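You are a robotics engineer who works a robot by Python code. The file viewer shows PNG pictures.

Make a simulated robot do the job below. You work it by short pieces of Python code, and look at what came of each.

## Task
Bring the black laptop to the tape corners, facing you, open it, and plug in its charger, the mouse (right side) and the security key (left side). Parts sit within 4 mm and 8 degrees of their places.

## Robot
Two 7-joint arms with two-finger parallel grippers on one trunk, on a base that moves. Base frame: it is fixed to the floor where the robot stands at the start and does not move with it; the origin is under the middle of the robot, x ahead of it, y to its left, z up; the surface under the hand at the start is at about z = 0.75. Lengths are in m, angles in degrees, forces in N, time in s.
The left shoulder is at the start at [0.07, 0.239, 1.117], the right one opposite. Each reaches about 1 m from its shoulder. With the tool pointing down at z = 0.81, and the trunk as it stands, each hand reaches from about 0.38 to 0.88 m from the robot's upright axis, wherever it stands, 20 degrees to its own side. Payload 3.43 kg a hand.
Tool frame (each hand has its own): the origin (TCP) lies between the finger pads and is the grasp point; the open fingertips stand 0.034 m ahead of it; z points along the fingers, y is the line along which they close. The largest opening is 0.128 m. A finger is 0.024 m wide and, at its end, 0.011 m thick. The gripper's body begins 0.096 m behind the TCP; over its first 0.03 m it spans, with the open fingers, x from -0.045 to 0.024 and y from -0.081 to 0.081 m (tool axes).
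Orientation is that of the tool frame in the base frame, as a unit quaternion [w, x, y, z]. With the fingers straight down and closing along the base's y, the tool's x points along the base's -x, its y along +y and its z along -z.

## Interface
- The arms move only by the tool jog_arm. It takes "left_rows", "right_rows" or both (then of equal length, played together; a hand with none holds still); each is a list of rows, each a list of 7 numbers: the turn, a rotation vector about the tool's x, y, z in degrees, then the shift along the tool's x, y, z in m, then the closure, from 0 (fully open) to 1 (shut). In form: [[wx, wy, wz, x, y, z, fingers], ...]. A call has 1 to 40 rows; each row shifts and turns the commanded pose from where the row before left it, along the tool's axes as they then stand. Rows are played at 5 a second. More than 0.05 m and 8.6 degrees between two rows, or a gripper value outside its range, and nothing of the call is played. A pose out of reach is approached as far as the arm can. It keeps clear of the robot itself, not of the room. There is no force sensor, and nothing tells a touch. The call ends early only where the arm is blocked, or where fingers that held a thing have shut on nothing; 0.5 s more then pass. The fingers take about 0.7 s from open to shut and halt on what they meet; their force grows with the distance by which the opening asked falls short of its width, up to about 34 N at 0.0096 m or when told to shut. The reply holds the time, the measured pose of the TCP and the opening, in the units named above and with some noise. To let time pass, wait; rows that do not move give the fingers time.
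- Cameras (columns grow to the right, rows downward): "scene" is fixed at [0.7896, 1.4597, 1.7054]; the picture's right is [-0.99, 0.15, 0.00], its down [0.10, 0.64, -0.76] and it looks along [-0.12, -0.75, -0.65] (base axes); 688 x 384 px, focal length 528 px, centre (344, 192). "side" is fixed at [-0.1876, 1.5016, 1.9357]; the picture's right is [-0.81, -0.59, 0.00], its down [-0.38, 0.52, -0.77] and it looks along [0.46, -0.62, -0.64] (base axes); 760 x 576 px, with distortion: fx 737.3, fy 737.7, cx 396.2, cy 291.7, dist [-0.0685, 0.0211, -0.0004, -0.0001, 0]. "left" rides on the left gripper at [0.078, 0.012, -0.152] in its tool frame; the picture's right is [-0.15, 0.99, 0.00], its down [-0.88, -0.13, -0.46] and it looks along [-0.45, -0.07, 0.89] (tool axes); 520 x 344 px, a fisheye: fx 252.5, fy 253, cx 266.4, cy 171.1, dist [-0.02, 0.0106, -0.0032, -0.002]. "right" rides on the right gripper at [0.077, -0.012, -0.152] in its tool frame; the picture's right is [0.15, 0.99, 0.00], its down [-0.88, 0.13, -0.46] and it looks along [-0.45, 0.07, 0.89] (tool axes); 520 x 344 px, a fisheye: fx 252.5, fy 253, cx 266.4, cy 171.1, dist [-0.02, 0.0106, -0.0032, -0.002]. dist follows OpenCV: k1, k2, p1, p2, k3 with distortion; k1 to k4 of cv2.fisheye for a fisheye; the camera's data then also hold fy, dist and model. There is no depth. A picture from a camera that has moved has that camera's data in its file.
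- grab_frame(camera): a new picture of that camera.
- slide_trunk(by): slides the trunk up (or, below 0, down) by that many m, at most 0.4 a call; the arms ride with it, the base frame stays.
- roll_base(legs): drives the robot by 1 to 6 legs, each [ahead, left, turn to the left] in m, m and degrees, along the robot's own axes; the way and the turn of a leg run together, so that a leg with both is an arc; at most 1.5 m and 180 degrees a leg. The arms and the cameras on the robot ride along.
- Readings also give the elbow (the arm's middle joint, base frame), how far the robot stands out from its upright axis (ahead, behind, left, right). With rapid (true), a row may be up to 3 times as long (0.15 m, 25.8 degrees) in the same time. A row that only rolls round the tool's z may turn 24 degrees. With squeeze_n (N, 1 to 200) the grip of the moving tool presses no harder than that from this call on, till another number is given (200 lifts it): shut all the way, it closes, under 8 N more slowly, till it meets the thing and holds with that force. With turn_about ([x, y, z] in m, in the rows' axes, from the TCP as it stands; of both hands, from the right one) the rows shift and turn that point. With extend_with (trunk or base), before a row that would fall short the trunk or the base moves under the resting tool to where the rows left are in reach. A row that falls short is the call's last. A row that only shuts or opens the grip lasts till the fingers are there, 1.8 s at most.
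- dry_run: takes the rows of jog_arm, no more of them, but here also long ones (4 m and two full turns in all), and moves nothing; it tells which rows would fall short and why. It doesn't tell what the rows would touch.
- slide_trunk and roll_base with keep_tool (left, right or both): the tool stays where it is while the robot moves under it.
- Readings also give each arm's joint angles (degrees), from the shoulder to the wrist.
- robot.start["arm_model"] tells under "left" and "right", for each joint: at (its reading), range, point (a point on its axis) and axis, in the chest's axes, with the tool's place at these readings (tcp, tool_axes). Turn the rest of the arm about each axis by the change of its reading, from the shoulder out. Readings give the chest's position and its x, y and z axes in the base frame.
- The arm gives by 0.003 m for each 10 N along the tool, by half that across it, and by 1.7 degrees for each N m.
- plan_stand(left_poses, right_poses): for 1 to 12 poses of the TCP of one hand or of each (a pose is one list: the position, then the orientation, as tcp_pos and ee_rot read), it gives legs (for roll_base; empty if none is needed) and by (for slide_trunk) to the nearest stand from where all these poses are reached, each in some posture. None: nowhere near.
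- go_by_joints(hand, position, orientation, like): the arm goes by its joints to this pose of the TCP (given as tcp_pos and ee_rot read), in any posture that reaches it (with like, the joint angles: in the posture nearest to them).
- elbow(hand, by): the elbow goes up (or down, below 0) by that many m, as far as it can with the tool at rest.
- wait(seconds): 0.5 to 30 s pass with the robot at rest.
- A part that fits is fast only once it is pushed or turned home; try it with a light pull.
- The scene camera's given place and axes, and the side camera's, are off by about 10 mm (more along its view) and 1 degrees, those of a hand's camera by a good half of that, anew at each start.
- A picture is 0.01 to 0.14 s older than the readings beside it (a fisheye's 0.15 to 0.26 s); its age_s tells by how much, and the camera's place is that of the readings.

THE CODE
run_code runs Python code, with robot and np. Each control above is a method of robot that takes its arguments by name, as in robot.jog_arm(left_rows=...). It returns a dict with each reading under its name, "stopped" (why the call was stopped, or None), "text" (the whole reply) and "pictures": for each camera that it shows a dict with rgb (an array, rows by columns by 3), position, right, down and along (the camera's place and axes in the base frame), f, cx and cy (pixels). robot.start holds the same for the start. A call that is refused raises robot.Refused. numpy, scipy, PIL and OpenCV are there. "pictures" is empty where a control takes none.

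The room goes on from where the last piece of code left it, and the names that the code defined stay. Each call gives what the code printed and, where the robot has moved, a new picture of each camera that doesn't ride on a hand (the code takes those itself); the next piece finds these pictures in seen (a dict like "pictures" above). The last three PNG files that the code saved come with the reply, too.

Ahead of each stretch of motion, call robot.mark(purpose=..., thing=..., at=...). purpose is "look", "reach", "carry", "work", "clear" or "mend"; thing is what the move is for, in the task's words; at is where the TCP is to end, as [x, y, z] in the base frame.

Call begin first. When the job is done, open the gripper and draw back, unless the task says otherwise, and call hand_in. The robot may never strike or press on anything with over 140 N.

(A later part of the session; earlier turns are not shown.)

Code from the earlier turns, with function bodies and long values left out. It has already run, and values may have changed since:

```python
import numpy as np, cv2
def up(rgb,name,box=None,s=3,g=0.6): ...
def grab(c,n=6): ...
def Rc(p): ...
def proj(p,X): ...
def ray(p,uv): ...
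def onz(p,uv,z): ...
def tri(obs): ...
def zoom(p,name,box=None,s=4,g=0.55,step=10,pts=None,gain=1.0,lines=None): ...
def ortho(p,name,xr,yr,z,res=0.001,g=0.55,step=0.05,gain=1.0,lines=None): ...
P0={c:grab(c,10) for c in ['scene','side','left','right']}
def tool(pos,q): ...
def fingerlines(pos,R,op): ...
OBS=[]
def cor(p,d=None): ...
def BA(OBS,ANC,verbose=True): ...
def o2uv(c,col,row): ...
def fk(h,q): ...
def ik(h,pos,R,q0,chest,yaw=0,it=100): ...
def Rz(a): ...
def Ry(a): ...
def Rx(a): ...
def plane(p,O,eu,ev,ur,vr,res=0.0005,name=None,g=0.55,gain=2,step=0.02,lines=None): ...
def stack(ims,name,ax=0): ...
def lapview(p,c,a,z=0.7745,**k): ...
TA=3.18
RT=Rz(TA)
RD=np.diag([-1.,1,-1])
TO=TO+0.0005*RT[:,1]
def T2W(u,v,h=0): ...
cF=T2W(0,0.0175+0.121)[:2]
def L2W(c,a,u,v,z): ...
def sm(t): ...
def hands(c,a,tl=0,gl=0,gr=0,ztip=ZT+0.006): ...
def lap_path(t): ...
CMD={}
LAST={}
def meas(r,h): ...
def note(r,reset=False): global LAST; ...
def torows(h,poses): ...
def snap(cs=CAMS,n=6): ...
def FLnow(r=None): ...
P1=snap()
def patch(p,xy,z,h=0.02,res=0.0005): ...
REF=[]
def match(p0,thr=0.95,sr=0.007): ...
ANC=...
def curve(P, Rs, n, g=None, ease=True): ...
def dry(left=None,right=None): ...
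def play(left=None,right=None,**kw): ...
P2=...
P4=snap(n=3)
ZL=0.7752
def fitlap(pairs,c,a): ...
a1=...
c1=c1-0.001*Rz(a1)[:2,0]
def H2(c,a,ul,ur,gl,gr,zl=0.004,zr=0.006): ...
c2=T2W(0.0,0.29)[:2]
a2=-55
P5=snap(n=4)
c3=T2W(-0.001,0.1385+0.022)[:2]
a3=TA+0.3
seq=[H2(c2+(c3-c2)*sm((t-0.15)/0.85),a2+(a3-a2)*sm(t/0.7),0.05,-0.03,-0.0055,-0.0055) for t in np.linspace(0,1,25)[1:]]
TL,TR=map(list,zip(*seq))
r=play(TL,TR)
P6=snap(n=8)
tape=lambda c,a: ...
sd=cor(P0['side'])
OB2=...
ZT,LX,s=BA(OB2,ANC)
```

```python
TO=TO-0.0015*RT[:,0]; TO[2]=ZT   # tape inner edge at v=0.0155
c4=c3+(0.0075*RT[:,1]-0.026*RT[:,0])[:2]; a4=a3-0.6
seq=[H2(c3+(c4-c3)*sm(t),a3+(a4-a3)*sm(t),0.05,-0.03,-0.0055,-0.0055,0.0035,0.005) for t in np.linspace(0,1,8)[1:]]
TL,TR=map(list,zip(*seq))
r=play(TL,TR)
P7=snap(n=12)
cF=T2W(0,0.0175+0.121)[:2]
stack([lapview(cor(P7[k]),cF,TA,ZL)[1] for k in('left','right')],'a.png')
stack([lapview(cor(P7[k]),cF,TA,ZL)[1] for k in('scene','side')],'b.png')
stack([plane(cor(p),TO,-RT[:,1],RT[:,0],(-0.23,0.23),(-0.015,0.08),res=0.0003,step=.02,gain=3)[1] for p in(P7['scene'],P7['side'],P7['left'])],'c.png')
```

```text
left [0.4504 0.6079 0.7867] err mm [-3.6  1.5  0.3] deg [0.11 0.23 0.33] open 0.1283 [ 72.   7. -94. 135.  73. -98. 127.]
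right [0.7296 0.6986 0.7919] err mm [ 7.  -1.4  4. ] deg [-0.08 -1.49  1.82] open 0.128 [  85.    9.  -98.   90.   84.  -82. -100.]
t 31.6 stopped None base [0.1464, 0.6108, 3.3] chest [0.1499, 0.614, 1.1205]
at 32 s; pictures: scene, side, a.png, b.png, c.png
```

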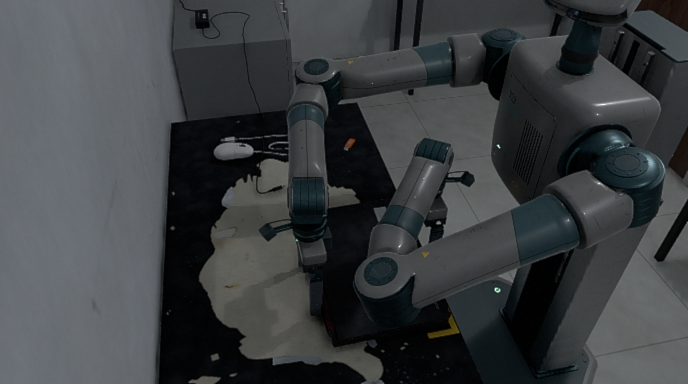

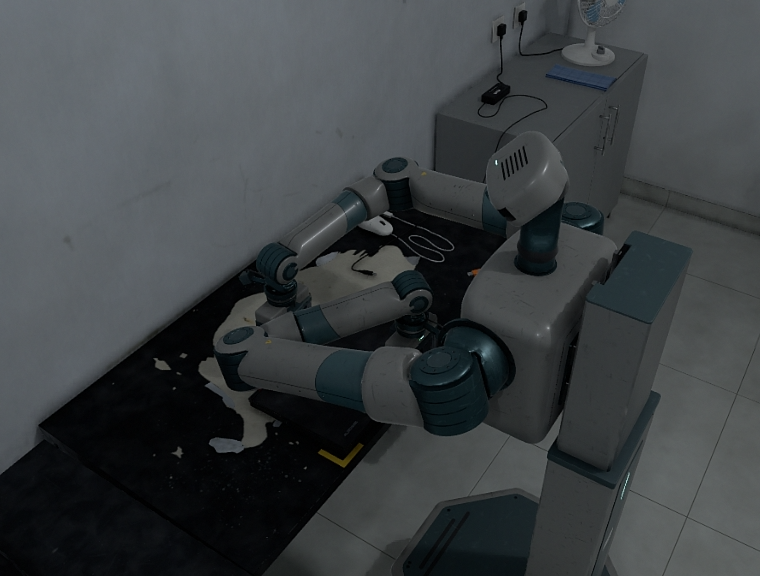

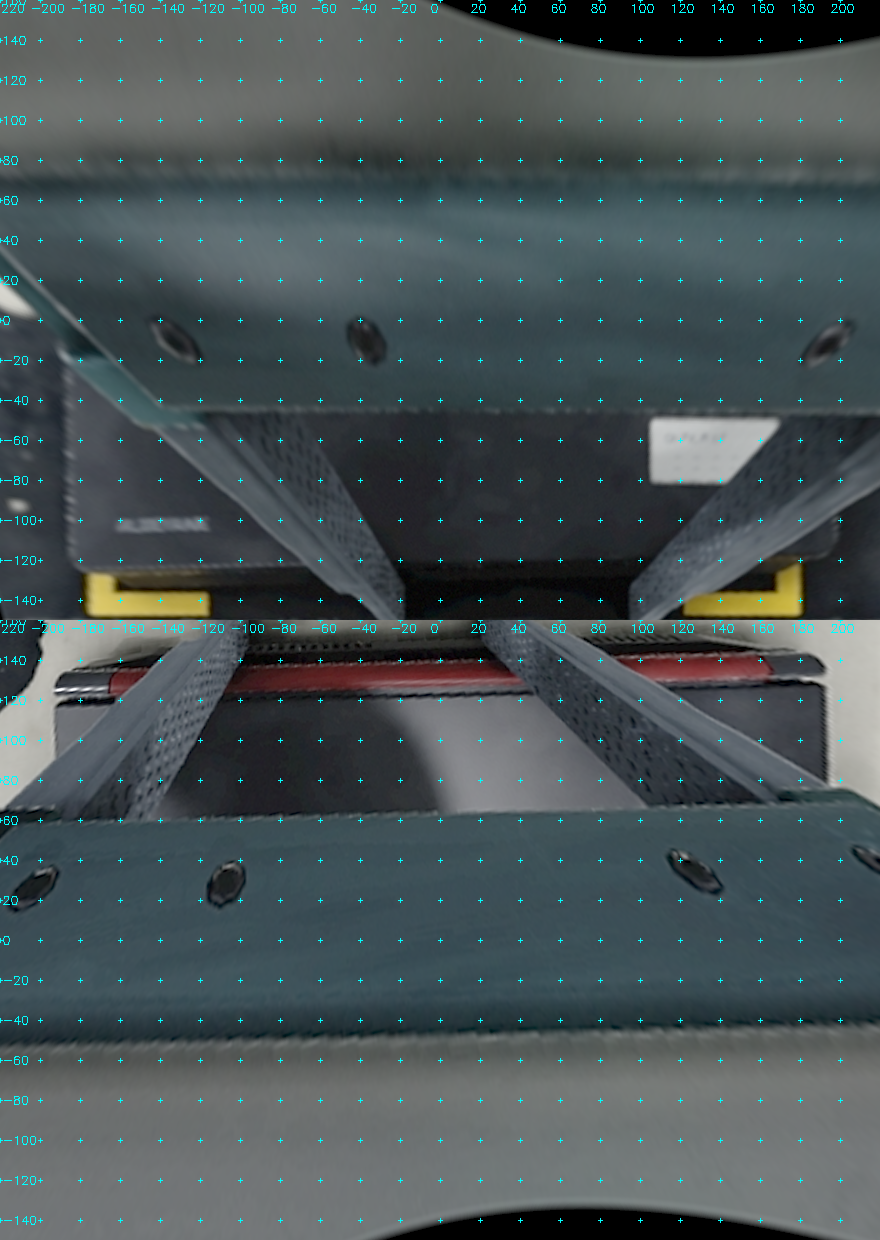

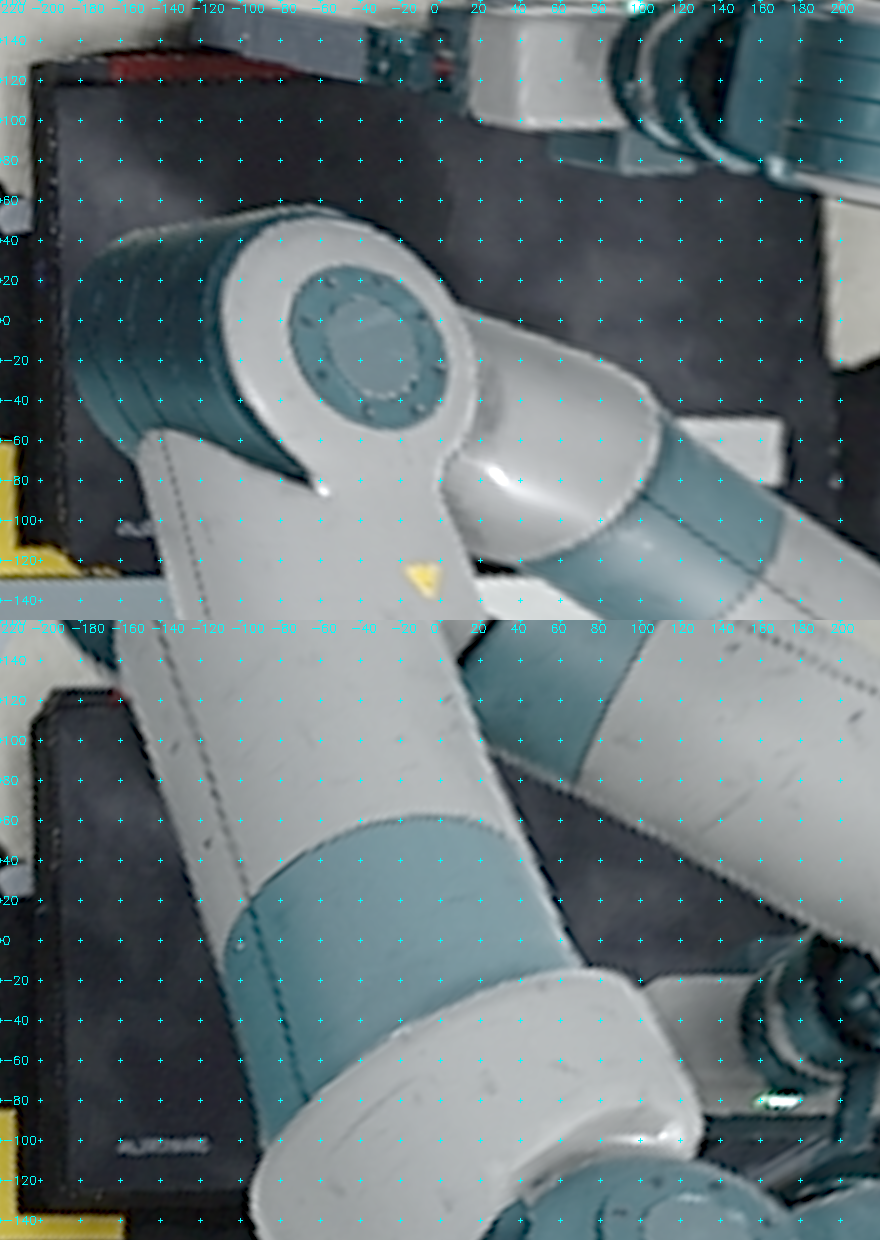

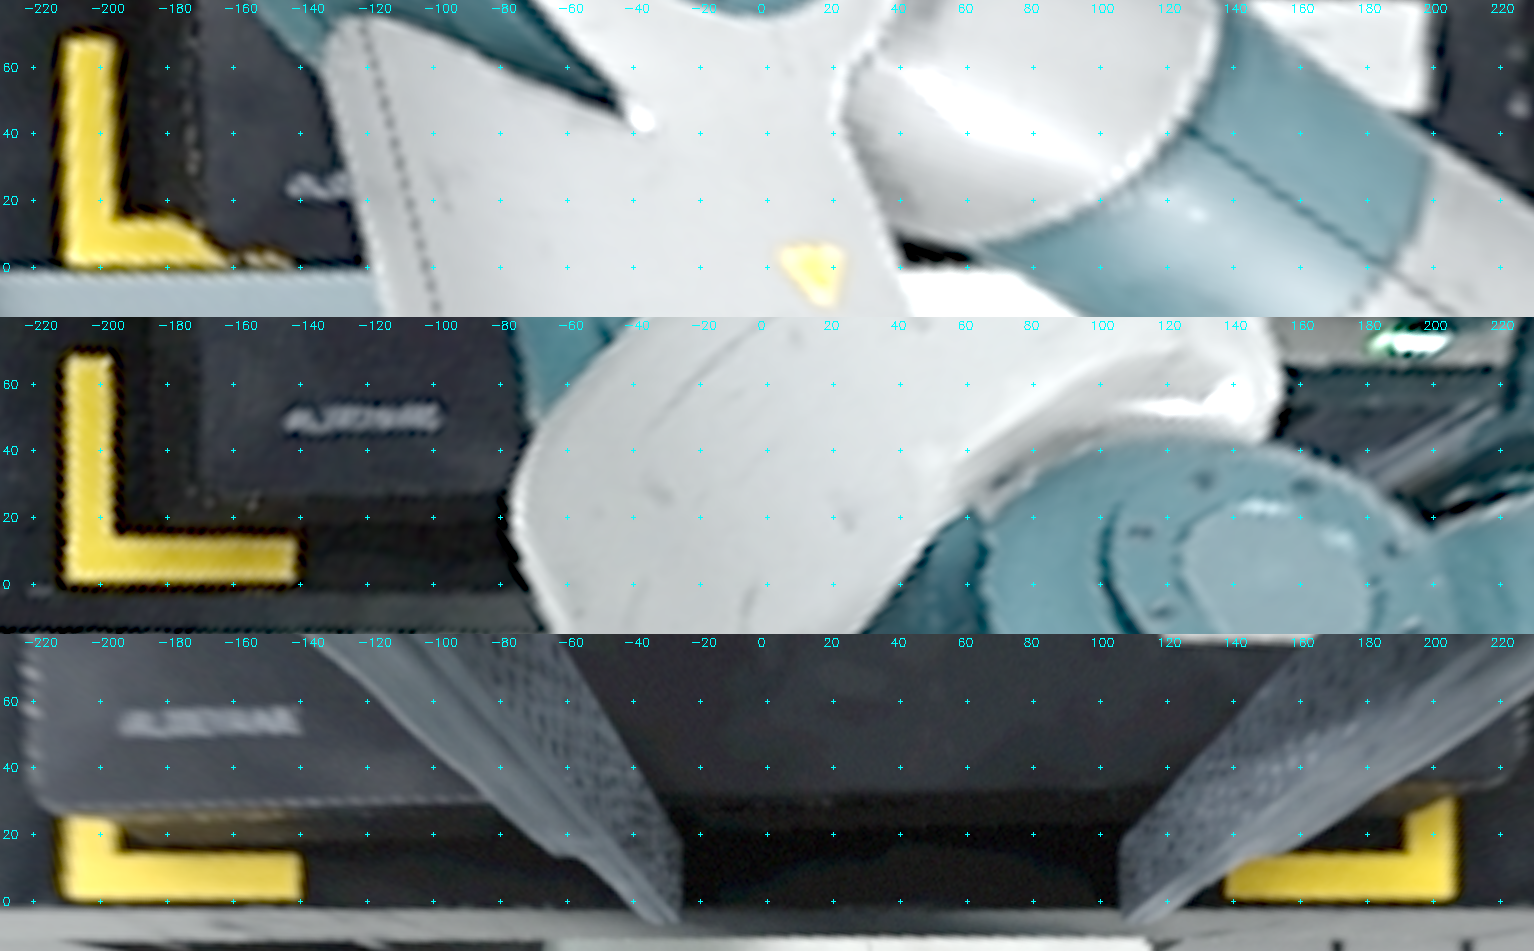

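```python
a5=a4-1.2; c5=c4+(0.003*RT[:,1])[:2]
seq=[H2(c4+(c5-c4)*t,a4+(a5-a4)*t,0.05-0.006*t,-0.03,-0.0055-0.003*min(1,2*t),-0.0055,0.0035,0.005) for t in sm(np.linspace(0,1,6)[1:])]
TL,TR=map(list,zip(*seq))
r=play(TL,TR)
P8=snap(n=12)
def lapcheck(P8):
    A=[lapview(cor(P8[k]),cF,TA,ZL,lines=[[(-.191,-.121),(.191,-.121),(.191,.123),(-.191,.123),(-.191,-.121)]])[1] for k in('right','left','scene','side')]
    stack([A[0][:220],A[1][360:]],'a.png'); stack(A[2:],'b.png')
    stack([plane(cor(p),TO,-RT[:,1],RT[:,0],(-0.23,0.23),(-0.015,0.08),res=0.0003,step=.02,gain=3)[1] for p in(P8['scene'],P8['side'],P8['left'])],'c.png')
lapcheck(P8)
```

```text
left [0.4491 0.6153 0.7863] err mm [-6.4 -2.8 -0.1] deg [-0.12  0.11  1.07] open 0.1269 [ 72.   9. -94. 136.  73. -98. 126.]
right [0.7297 0.6983 0.7921] err mm [ 6.5 -1.7  4.2] deg [ 0.02 -1.26  2.22] open 0.128 [ 85.   9. -97.  89.  84. -82. -99.]
t 32.8 stopped None base [0.1465, 0.6107, 3.3] chest [0.1486, 0.6143, 1.1204]
at 33 s; pictures: scene, side, a.png, b.png, c.png
```

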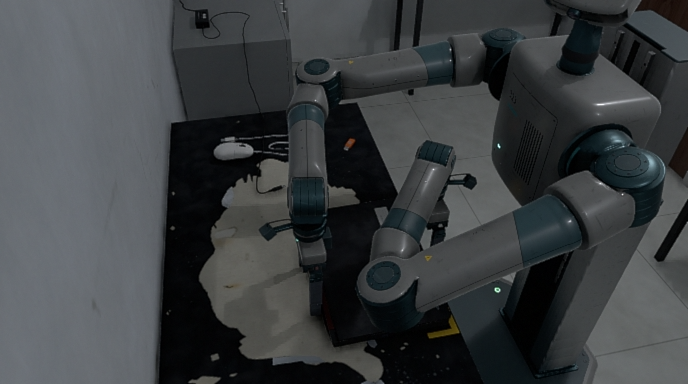

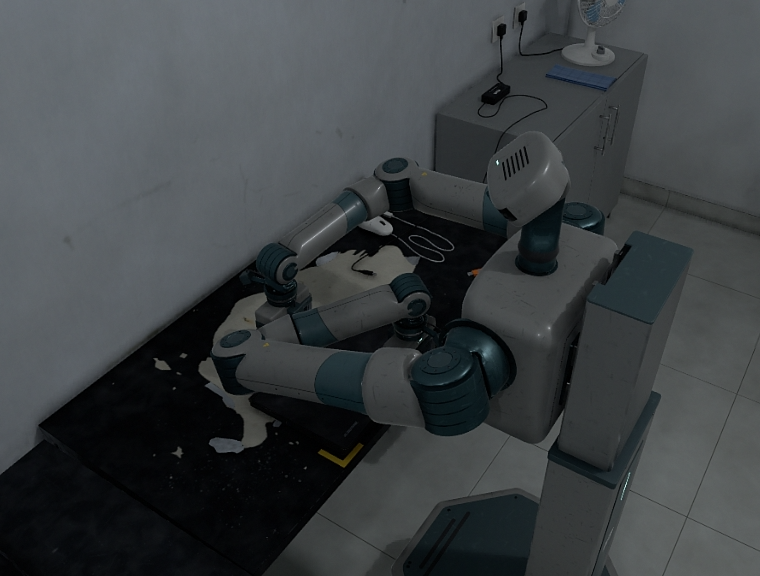

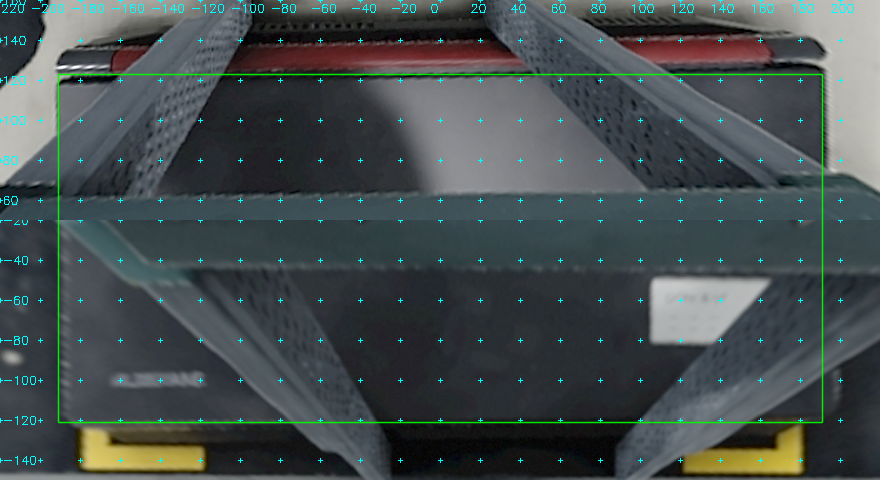

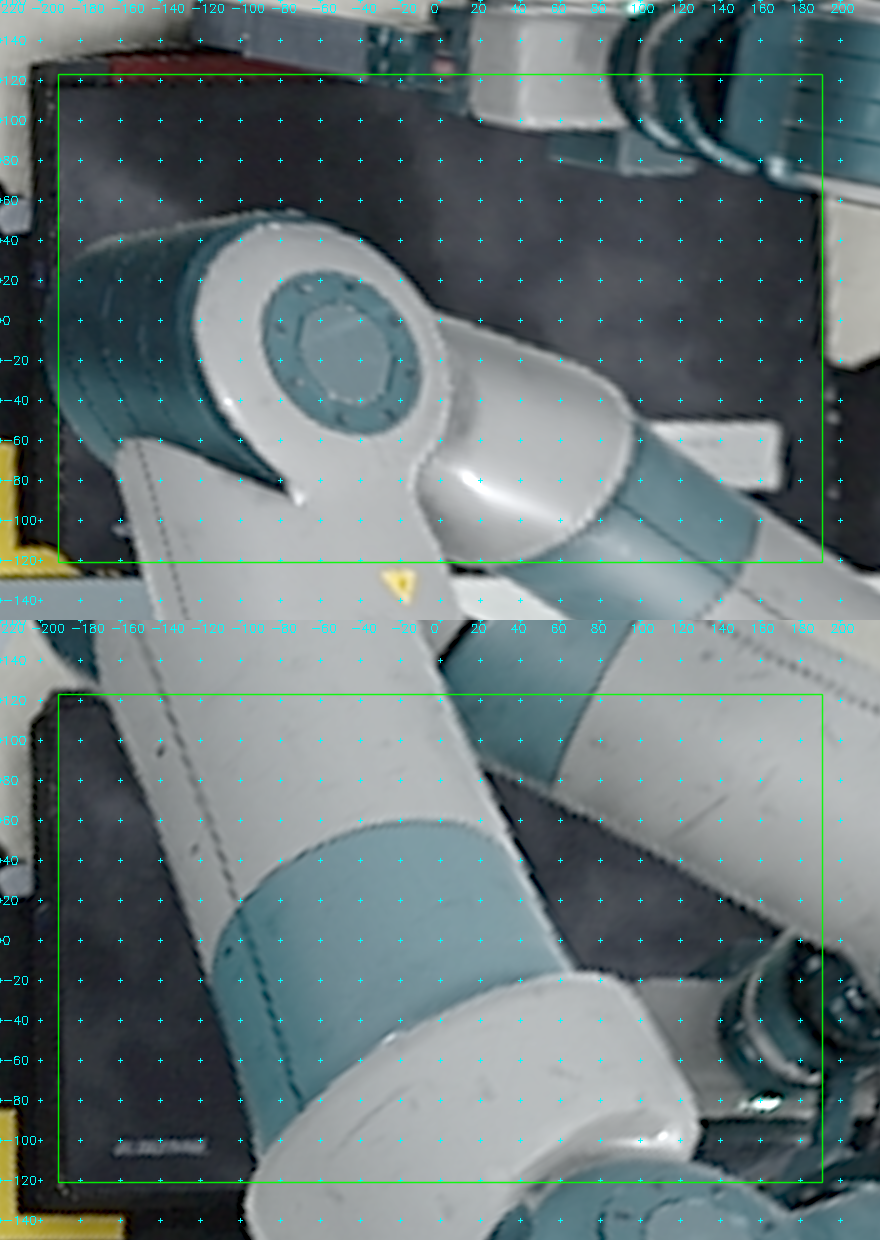

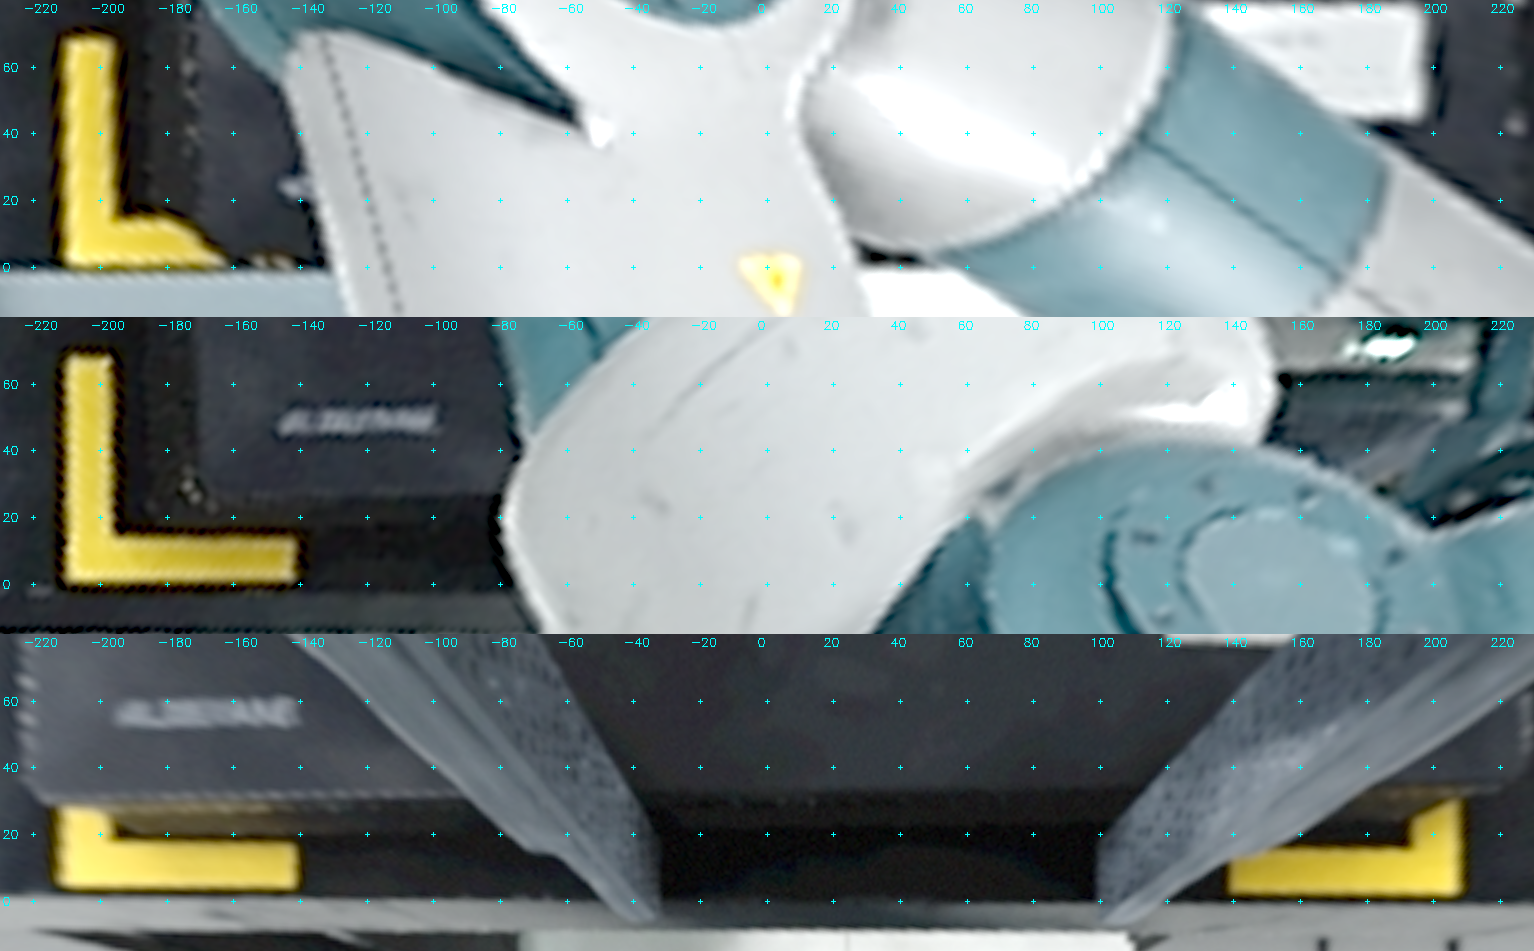

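```python
a6=a5-0.9; c6=c5+(0.0035*RT[:,1]+0.0008*RT[:,0])[:2]
seq=[H2(c5+(c6-c5)*t,a5+(a6-a5)*t,0.044-0.001*t,-0.03,-0.0085,-0.0055,0.0035,0.005) for t in sm(np.linspace(0,1,5)[1:])]
TL,TR=map(list,zip(*seq))
r=play(TL,TR)
P9=snap(n=12); lapcheck(P9)
```

```text
left [0.4485 0.6221 0.7863] err mm [-6.8 -2.5 -0.1] deg [-0.35  0.46  1.51] open 0.1269 [ 72.  10. -94. 137.  73. -97. 126.]
right [0.7311 0.6985 0.7919] err mm [ 6.8 -2.8  4. ] deg [ 0.01 -1.15  2.08] open 0.128 [ 85.   9. -97.  89.  84. -82. -98.]
t 34.1 stopped None base [0.1465, 0.6108, 3.3] chest [0.1485, 0.614, 1.1203]
at 34 s; pictures: scene, side, a.png, b.png, c.png
```

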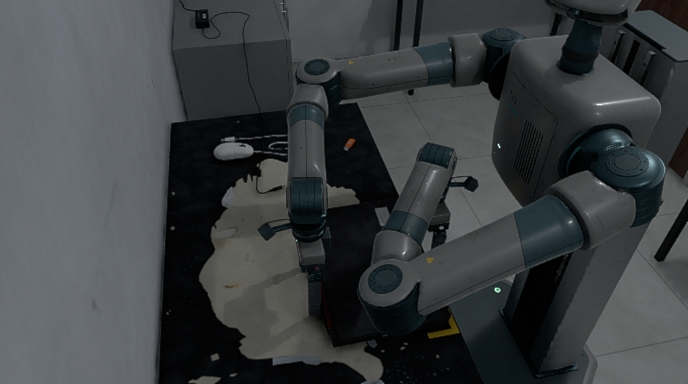

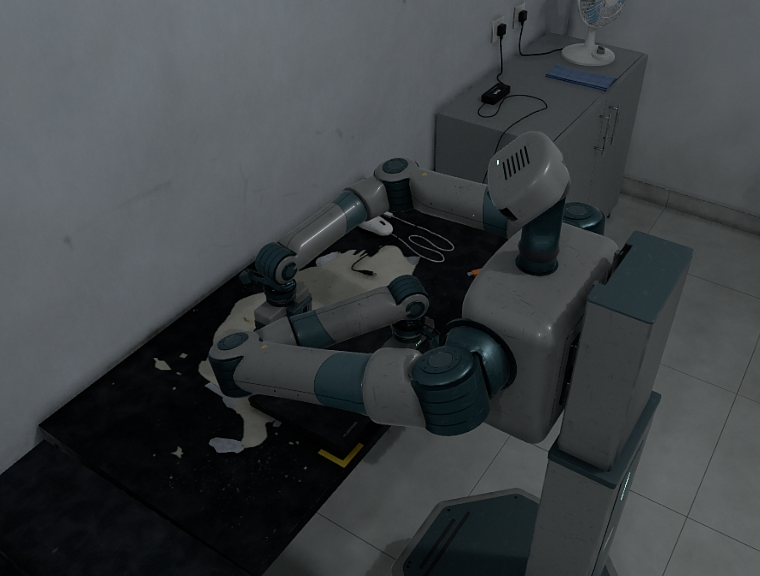

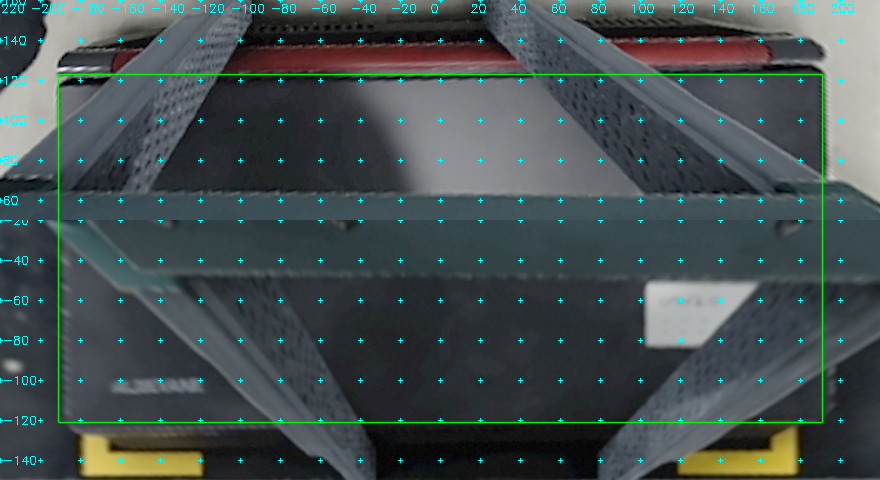

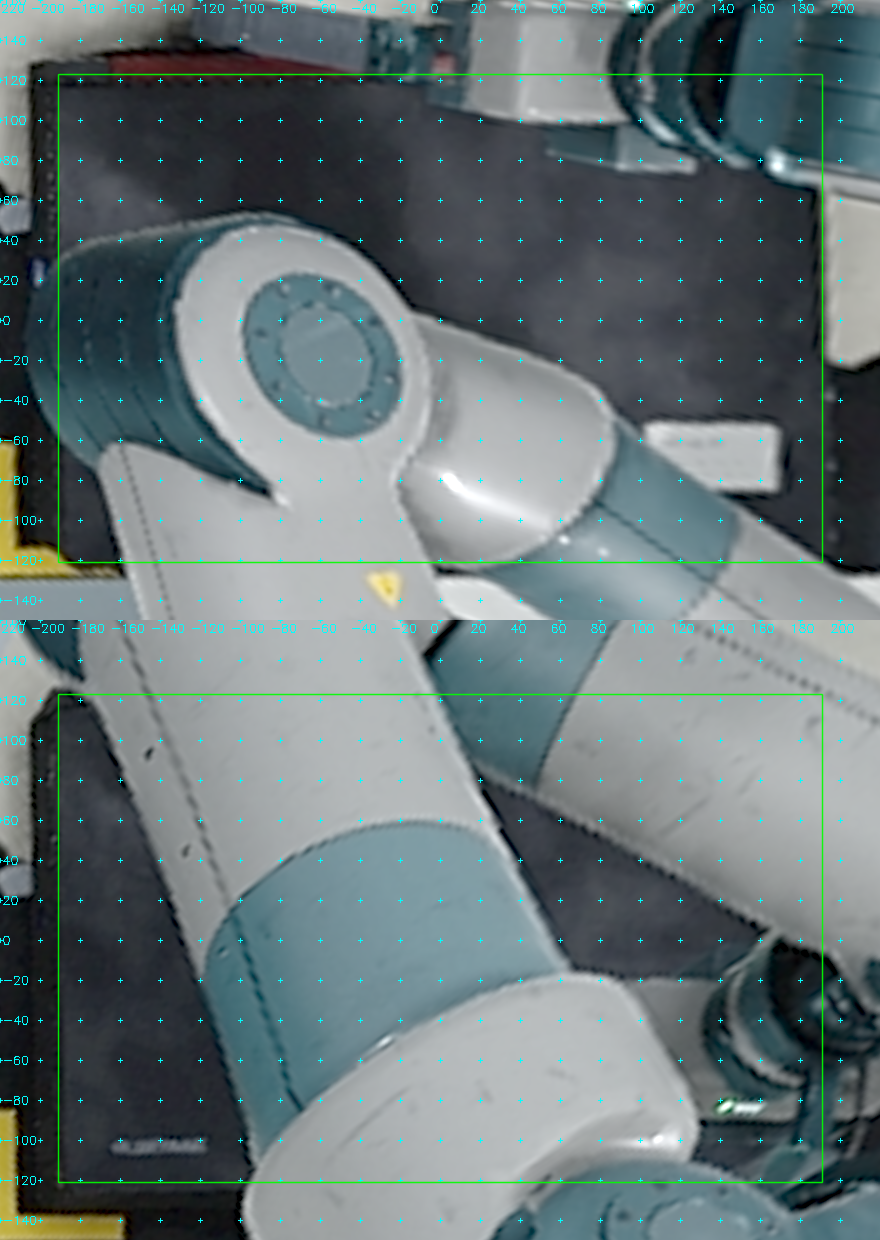

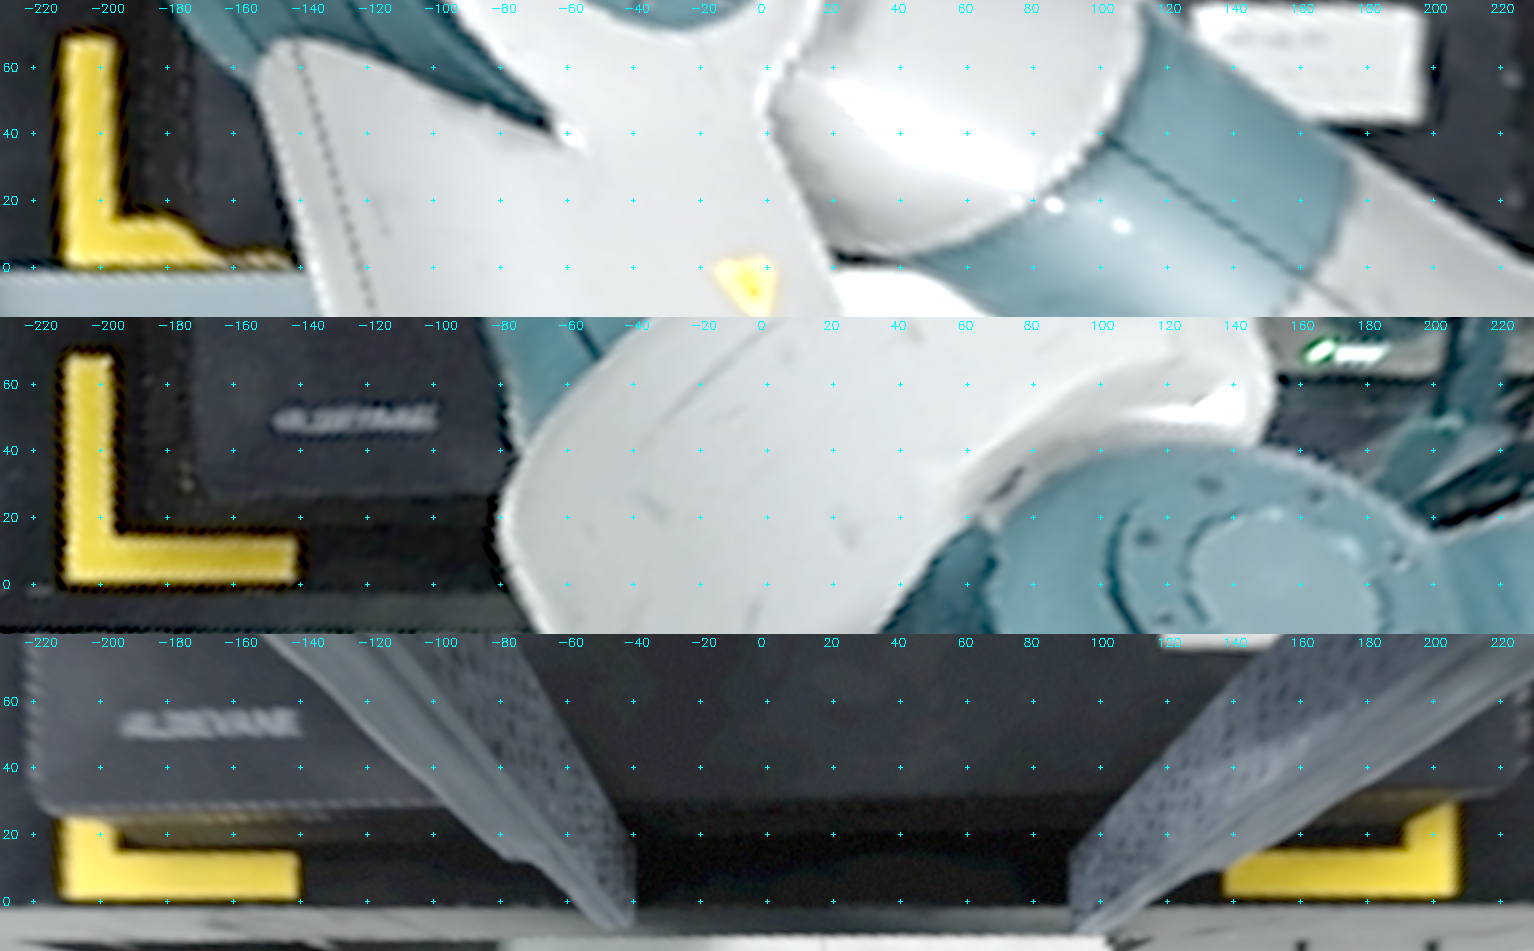

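```python
G=snap(['left','scene','side'],40)
def stretch(raw,lo=None,hi=None):
    g=raw
    lo=np.percentile(g,1) if lo is None else lo; hi=np.percentile(g,90) if hi is None else hi
    return (255*np.clip((g-lo)/(hi-lo),0,1)**0.8).astype(np.uint8)
def crop(p,box,s,lo=None,hi=None):
    return stretch(cv2.resize(p['rgb'][box[1]:box[3],box[0]:box[2]].astype(np.float32),None,fx=s,fy=s,interpolation=cv2.INTER_CUBIC),lo,hi)
stack([crop(G['left'],(170,125,520,215),5,0,22),crop(P5['left'],(170,125,520,215),5,0,50),crop(P4['left'],(170,125,520,215),5,0,50)],'a.png')
stack([crop(G['scene'],(320,300,470,360),10,3,35),crop(P5['scene'],(220,310,370,370),10,3,45)],'b.png')
stack([crop(G['side'],(240,380,400,470),10,3,35)],'c.png')
```

```text
at 34 s; pictures: a.png, b.png, c.png
```

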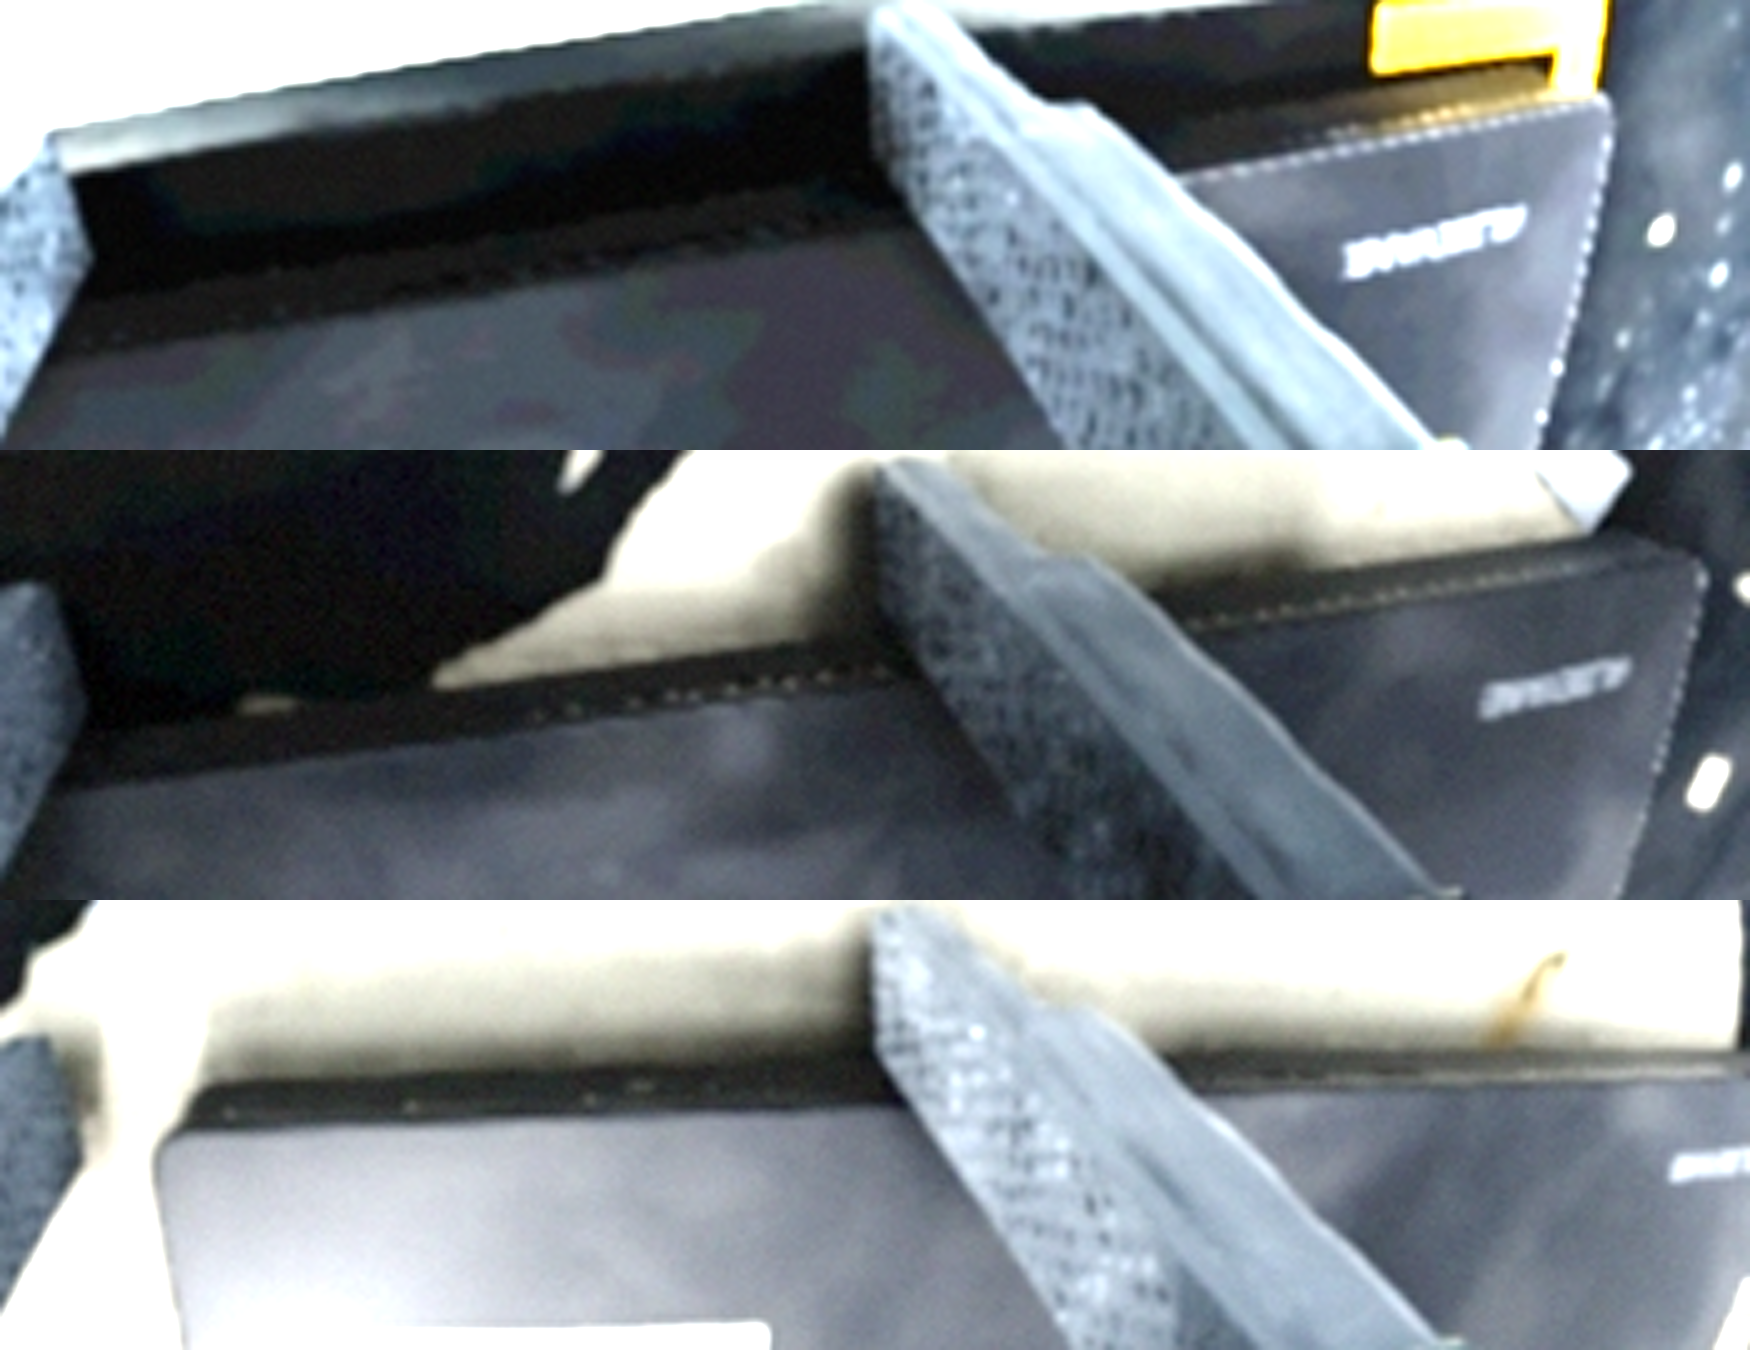

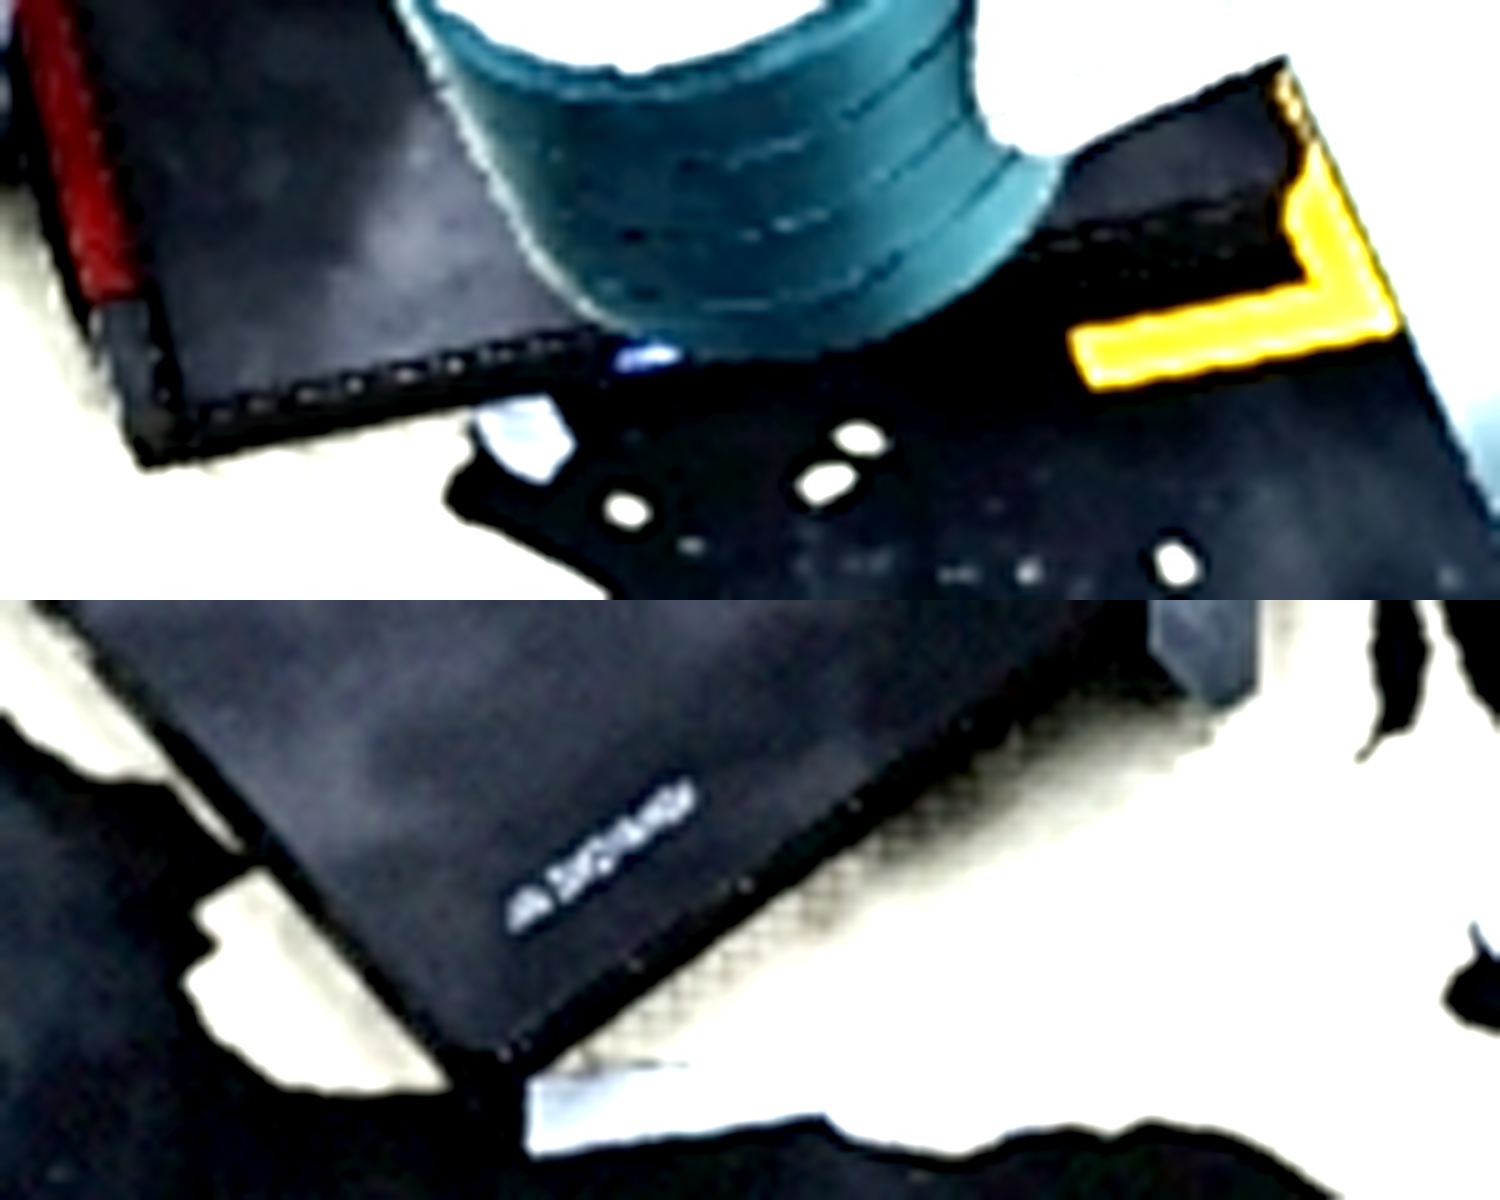

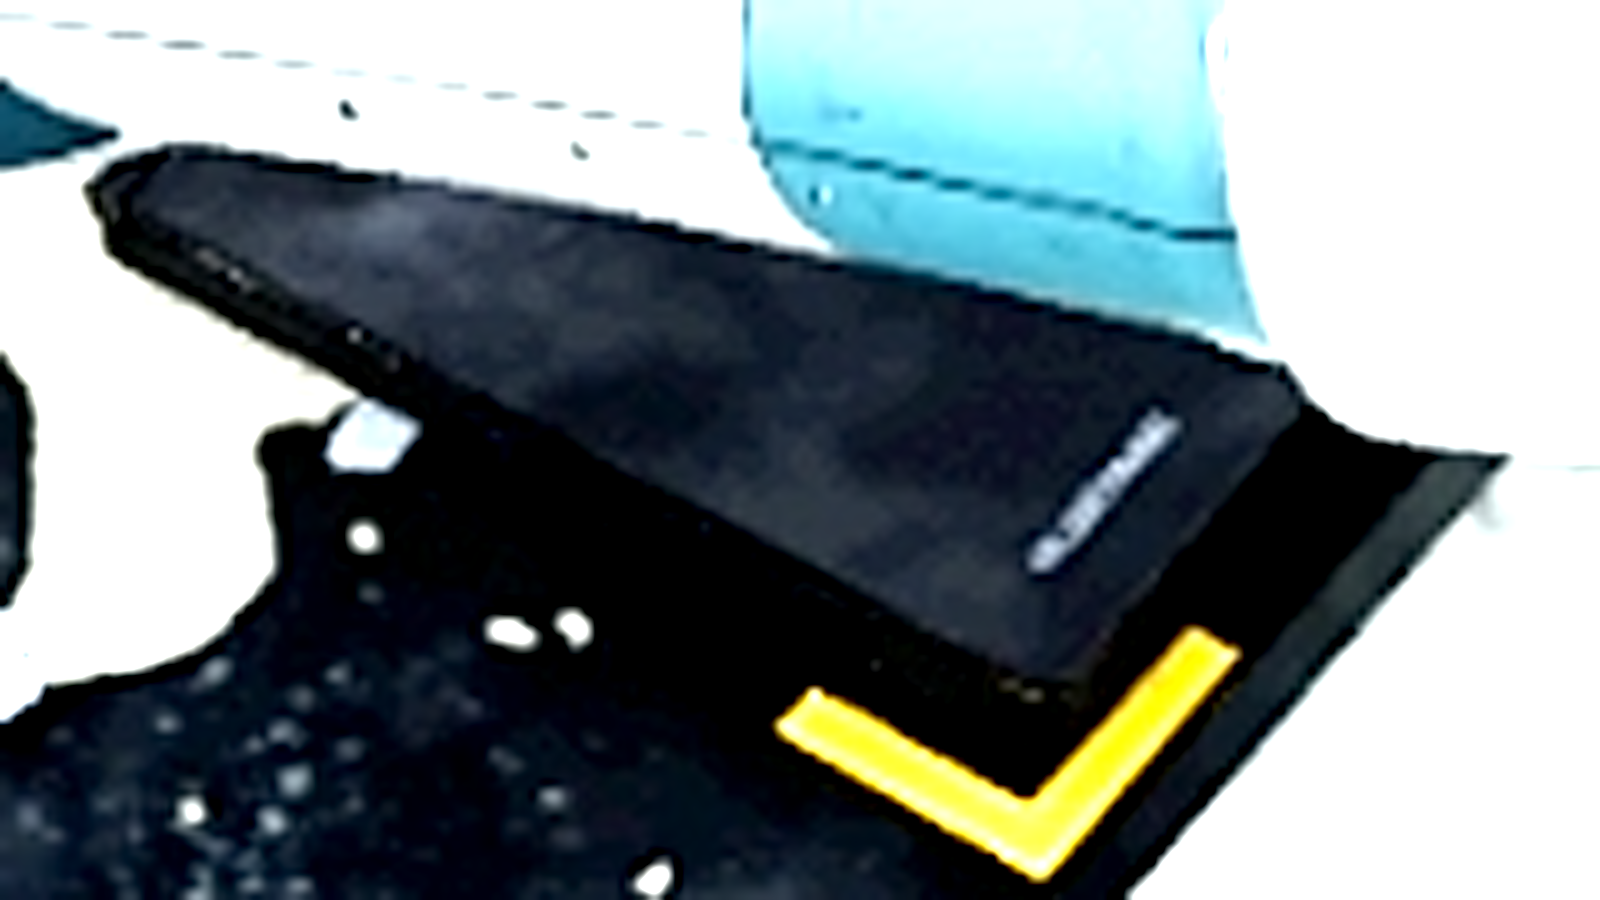

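```python
cL=cF+(-0.003*RT[:,1]-0.001*RT[:,0])[:2]; aL=TA+0.8
HV,HH=0.130,0.020
def lidpose(th,r,tilt,u=0.0,off=0.0,op=0.05,yaw=0):
    # lower finger's inner tip edge at radius r from the hinge, lid angle th, 'off' toward the lid's outer side
    t=np.radians(th); v=HV-r*np.cos(t)+off*np.sin(t); h=HH+r*np.sin(t)+off*np.cos(t)
    R=Rz(aL+yaw)@Ry(-tilt)@Rz(-90)@RD
    return L2W(cL,aL,u,v,ZT+h)-R@np.array([0,-op/2,0.034]),R,1-op/0.128
print(lidpose(0,0.251,50))
for bx,bz in[(0.0,1.12),(0.0,1.18),(-0.02,1.12)]:
    ch=np.array([bx,0.606,bz]); ql=LAST['left_joint angles']
    for a in [(0,0.28,20),(0,0.28,50),(0,0.251,50),(20,.24,50),(50,.24,40),(80,.24,30),(112,.24,20)]:
        ql,e,an,pt=ik('left',*lidpose(*a)[:2],ql,ch,3.3); print(a,np.round(ql),round(e,3),pt[3],pt[5])
    print(ik('right',*CMD['right'],LAST['right_joint angles'],ch,3.3)[:2])
```

```text
(array([0.4503, 0.6423, 0.8099]), array([[-0.0694,  0.6412,  0.7642],
       [ 0.9976,  0.0446,  0.0532],
       [-0.    ,  0.766 , -0.6428]]), 0.609375)
(0, 0.28, 20) [  92.   14. -109.  131.   62.  -85.   32.] 0.0 [0.4711 0.9422 1.1259] [0.3627 0.6362 1.0312]
(0, 0.28, 50) [  97.   -9. -132.  141.   40. -105.   70.] 0.0 [0.4753 0.7783 1.1535] [0.2411 0.6277 0.9617]
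(0, 0.251, 50) [  96.   -4. -130.  138.   37. -103.   62.] 0.0 [0.4803 0.8186 1.1473] [0.27   0.6297 0.9617]
(20, 0.24, 50) [ 109.    0. -123.  140.   47.  -96.   57.] 0.0 [0.4641 0.8456 1.2439] [0.2954 0.6315 1.0437]
(50, 0.24, 40) [ 116.   16. -108.  127.   66.  -82.   25.] 0.0 [0.4295 0.9536 1.2968] [0.4027 0.639  1.1757]
(80, 0.24, 30) [ 113.   17. -101.   98.   81.  -78.   -7.] 0.0 [0.434  0.9638 1.2796] [0.556  0.6496 1.2516]
(112, 0.24, 20) [104.   5. -97.  52.  90. -81. -41.] 0.0 [0.4692 0.8727 1.2219] [0.7316 0.6618 1.2537]
(array([  83.2508,   -3.9211,  -94.7549,   45.4396,   88.2554,  -82.4557, -127.7336]), np.float64(3.705655205693184e-16))
(0, 0.28, 20) [  83.   14. -111.  128.   53.  -86.   31.] 0.0 [0.4662 0.9451 1.1219] [0.3626 0.6362 1.0312]
(0, 0.28, 50) [  85.   -6. -134.  135.   30. -109.   63.] 0.0 [0.4765 0.8061 1.1263] [0.241  0.6277 0.9617]
(0, 0.251, 50) [  84.    0. -130.  132.   27. -107.   54.] 0.0 [0.4769 0.8484 1.1156] [0.27   0.6297 0.9616]
(20, 0.24, 50) [  98.    1. -126.  137.   38. -100.   56.] 0.0 [0.4796 0.8488 1.2259] [0.2954 0.6315 1.0437]
(50, 0.24, 40) [ 108.   15. -110.  127.   58.  -84.   29.] 0.0 [0.4518 0.9491 1.3013] [0.4027 0.639  1.1757]
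(80, 0.24, 30) [ 107.   17. -102.  100.   75.  -77.   -4.] 0.0 [0.4481 0.9669 1.2968] [0.556  0.6496 1.2516]
(112, 0.24, 20) [ 99.   6. -96.  56.  85. -78. -38.] 0.0 [0.4757 0.8827 1.2448] [0.7316 0.6618 1.2537]
(array([  77.8853,   -5.9414,  -94.2885,   39.922 ,   84.5335,  -79.0953, -130.644 ]), np.float64(4.799889265361474e-16))
(0, 0.28, 20) [  91.   15. -108.  128.   62.  -84.   28.] 0.0 [0.4492 0.9501 1.1223] [0.3626 0.6362 1.0312]
(0, 0.28, 50) [  97.   -5. -130.  139.   38. -104.   64.] 0.0 [0.459  0.8051 1.1498] [0.241  0.6277 0.9617]
(0, 0.251, 50) [  95.   -0. -128.  136.   35. -102.   56.] 0.0 [0.4616 0.8446 1.1391] [0.27   0.6297 0.9617]
(20, 0.24, 50) [ 107.    3. -121.  138.   45.  -95.   52.] 0.0 [0.4468 0.868  1.2321] [0.2954 0.6315 1.0437]
(50, 0.24, 40) [ 114.   16. -107.  123.   65.  -81.   22.] 0.0 [0.4131 0.9587 1.2855] [0.4027 0.639  1.1757]
(80, 0.24, 30) [ 112.   16. -101.   94.   81.  -78.  -10.] 0.0 [0.4189 0.9581 1.2716] [0.556  0.6496 1.2516]
(112, 0.24, 20) [103.   1. -96.  44.  89. -81. -47.] 0.0 [0.4519 0.8476 1.2138] [0.7316 0.6618 1.2537]
(array([  82.7671,   -7.6413,  -93.6056,   35.2329,   88.0411,  -82.8626, -134.2645]), np.float64(2.897767167584095e-16))
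at 34 s; pictures: none, as the robot has not moved
```

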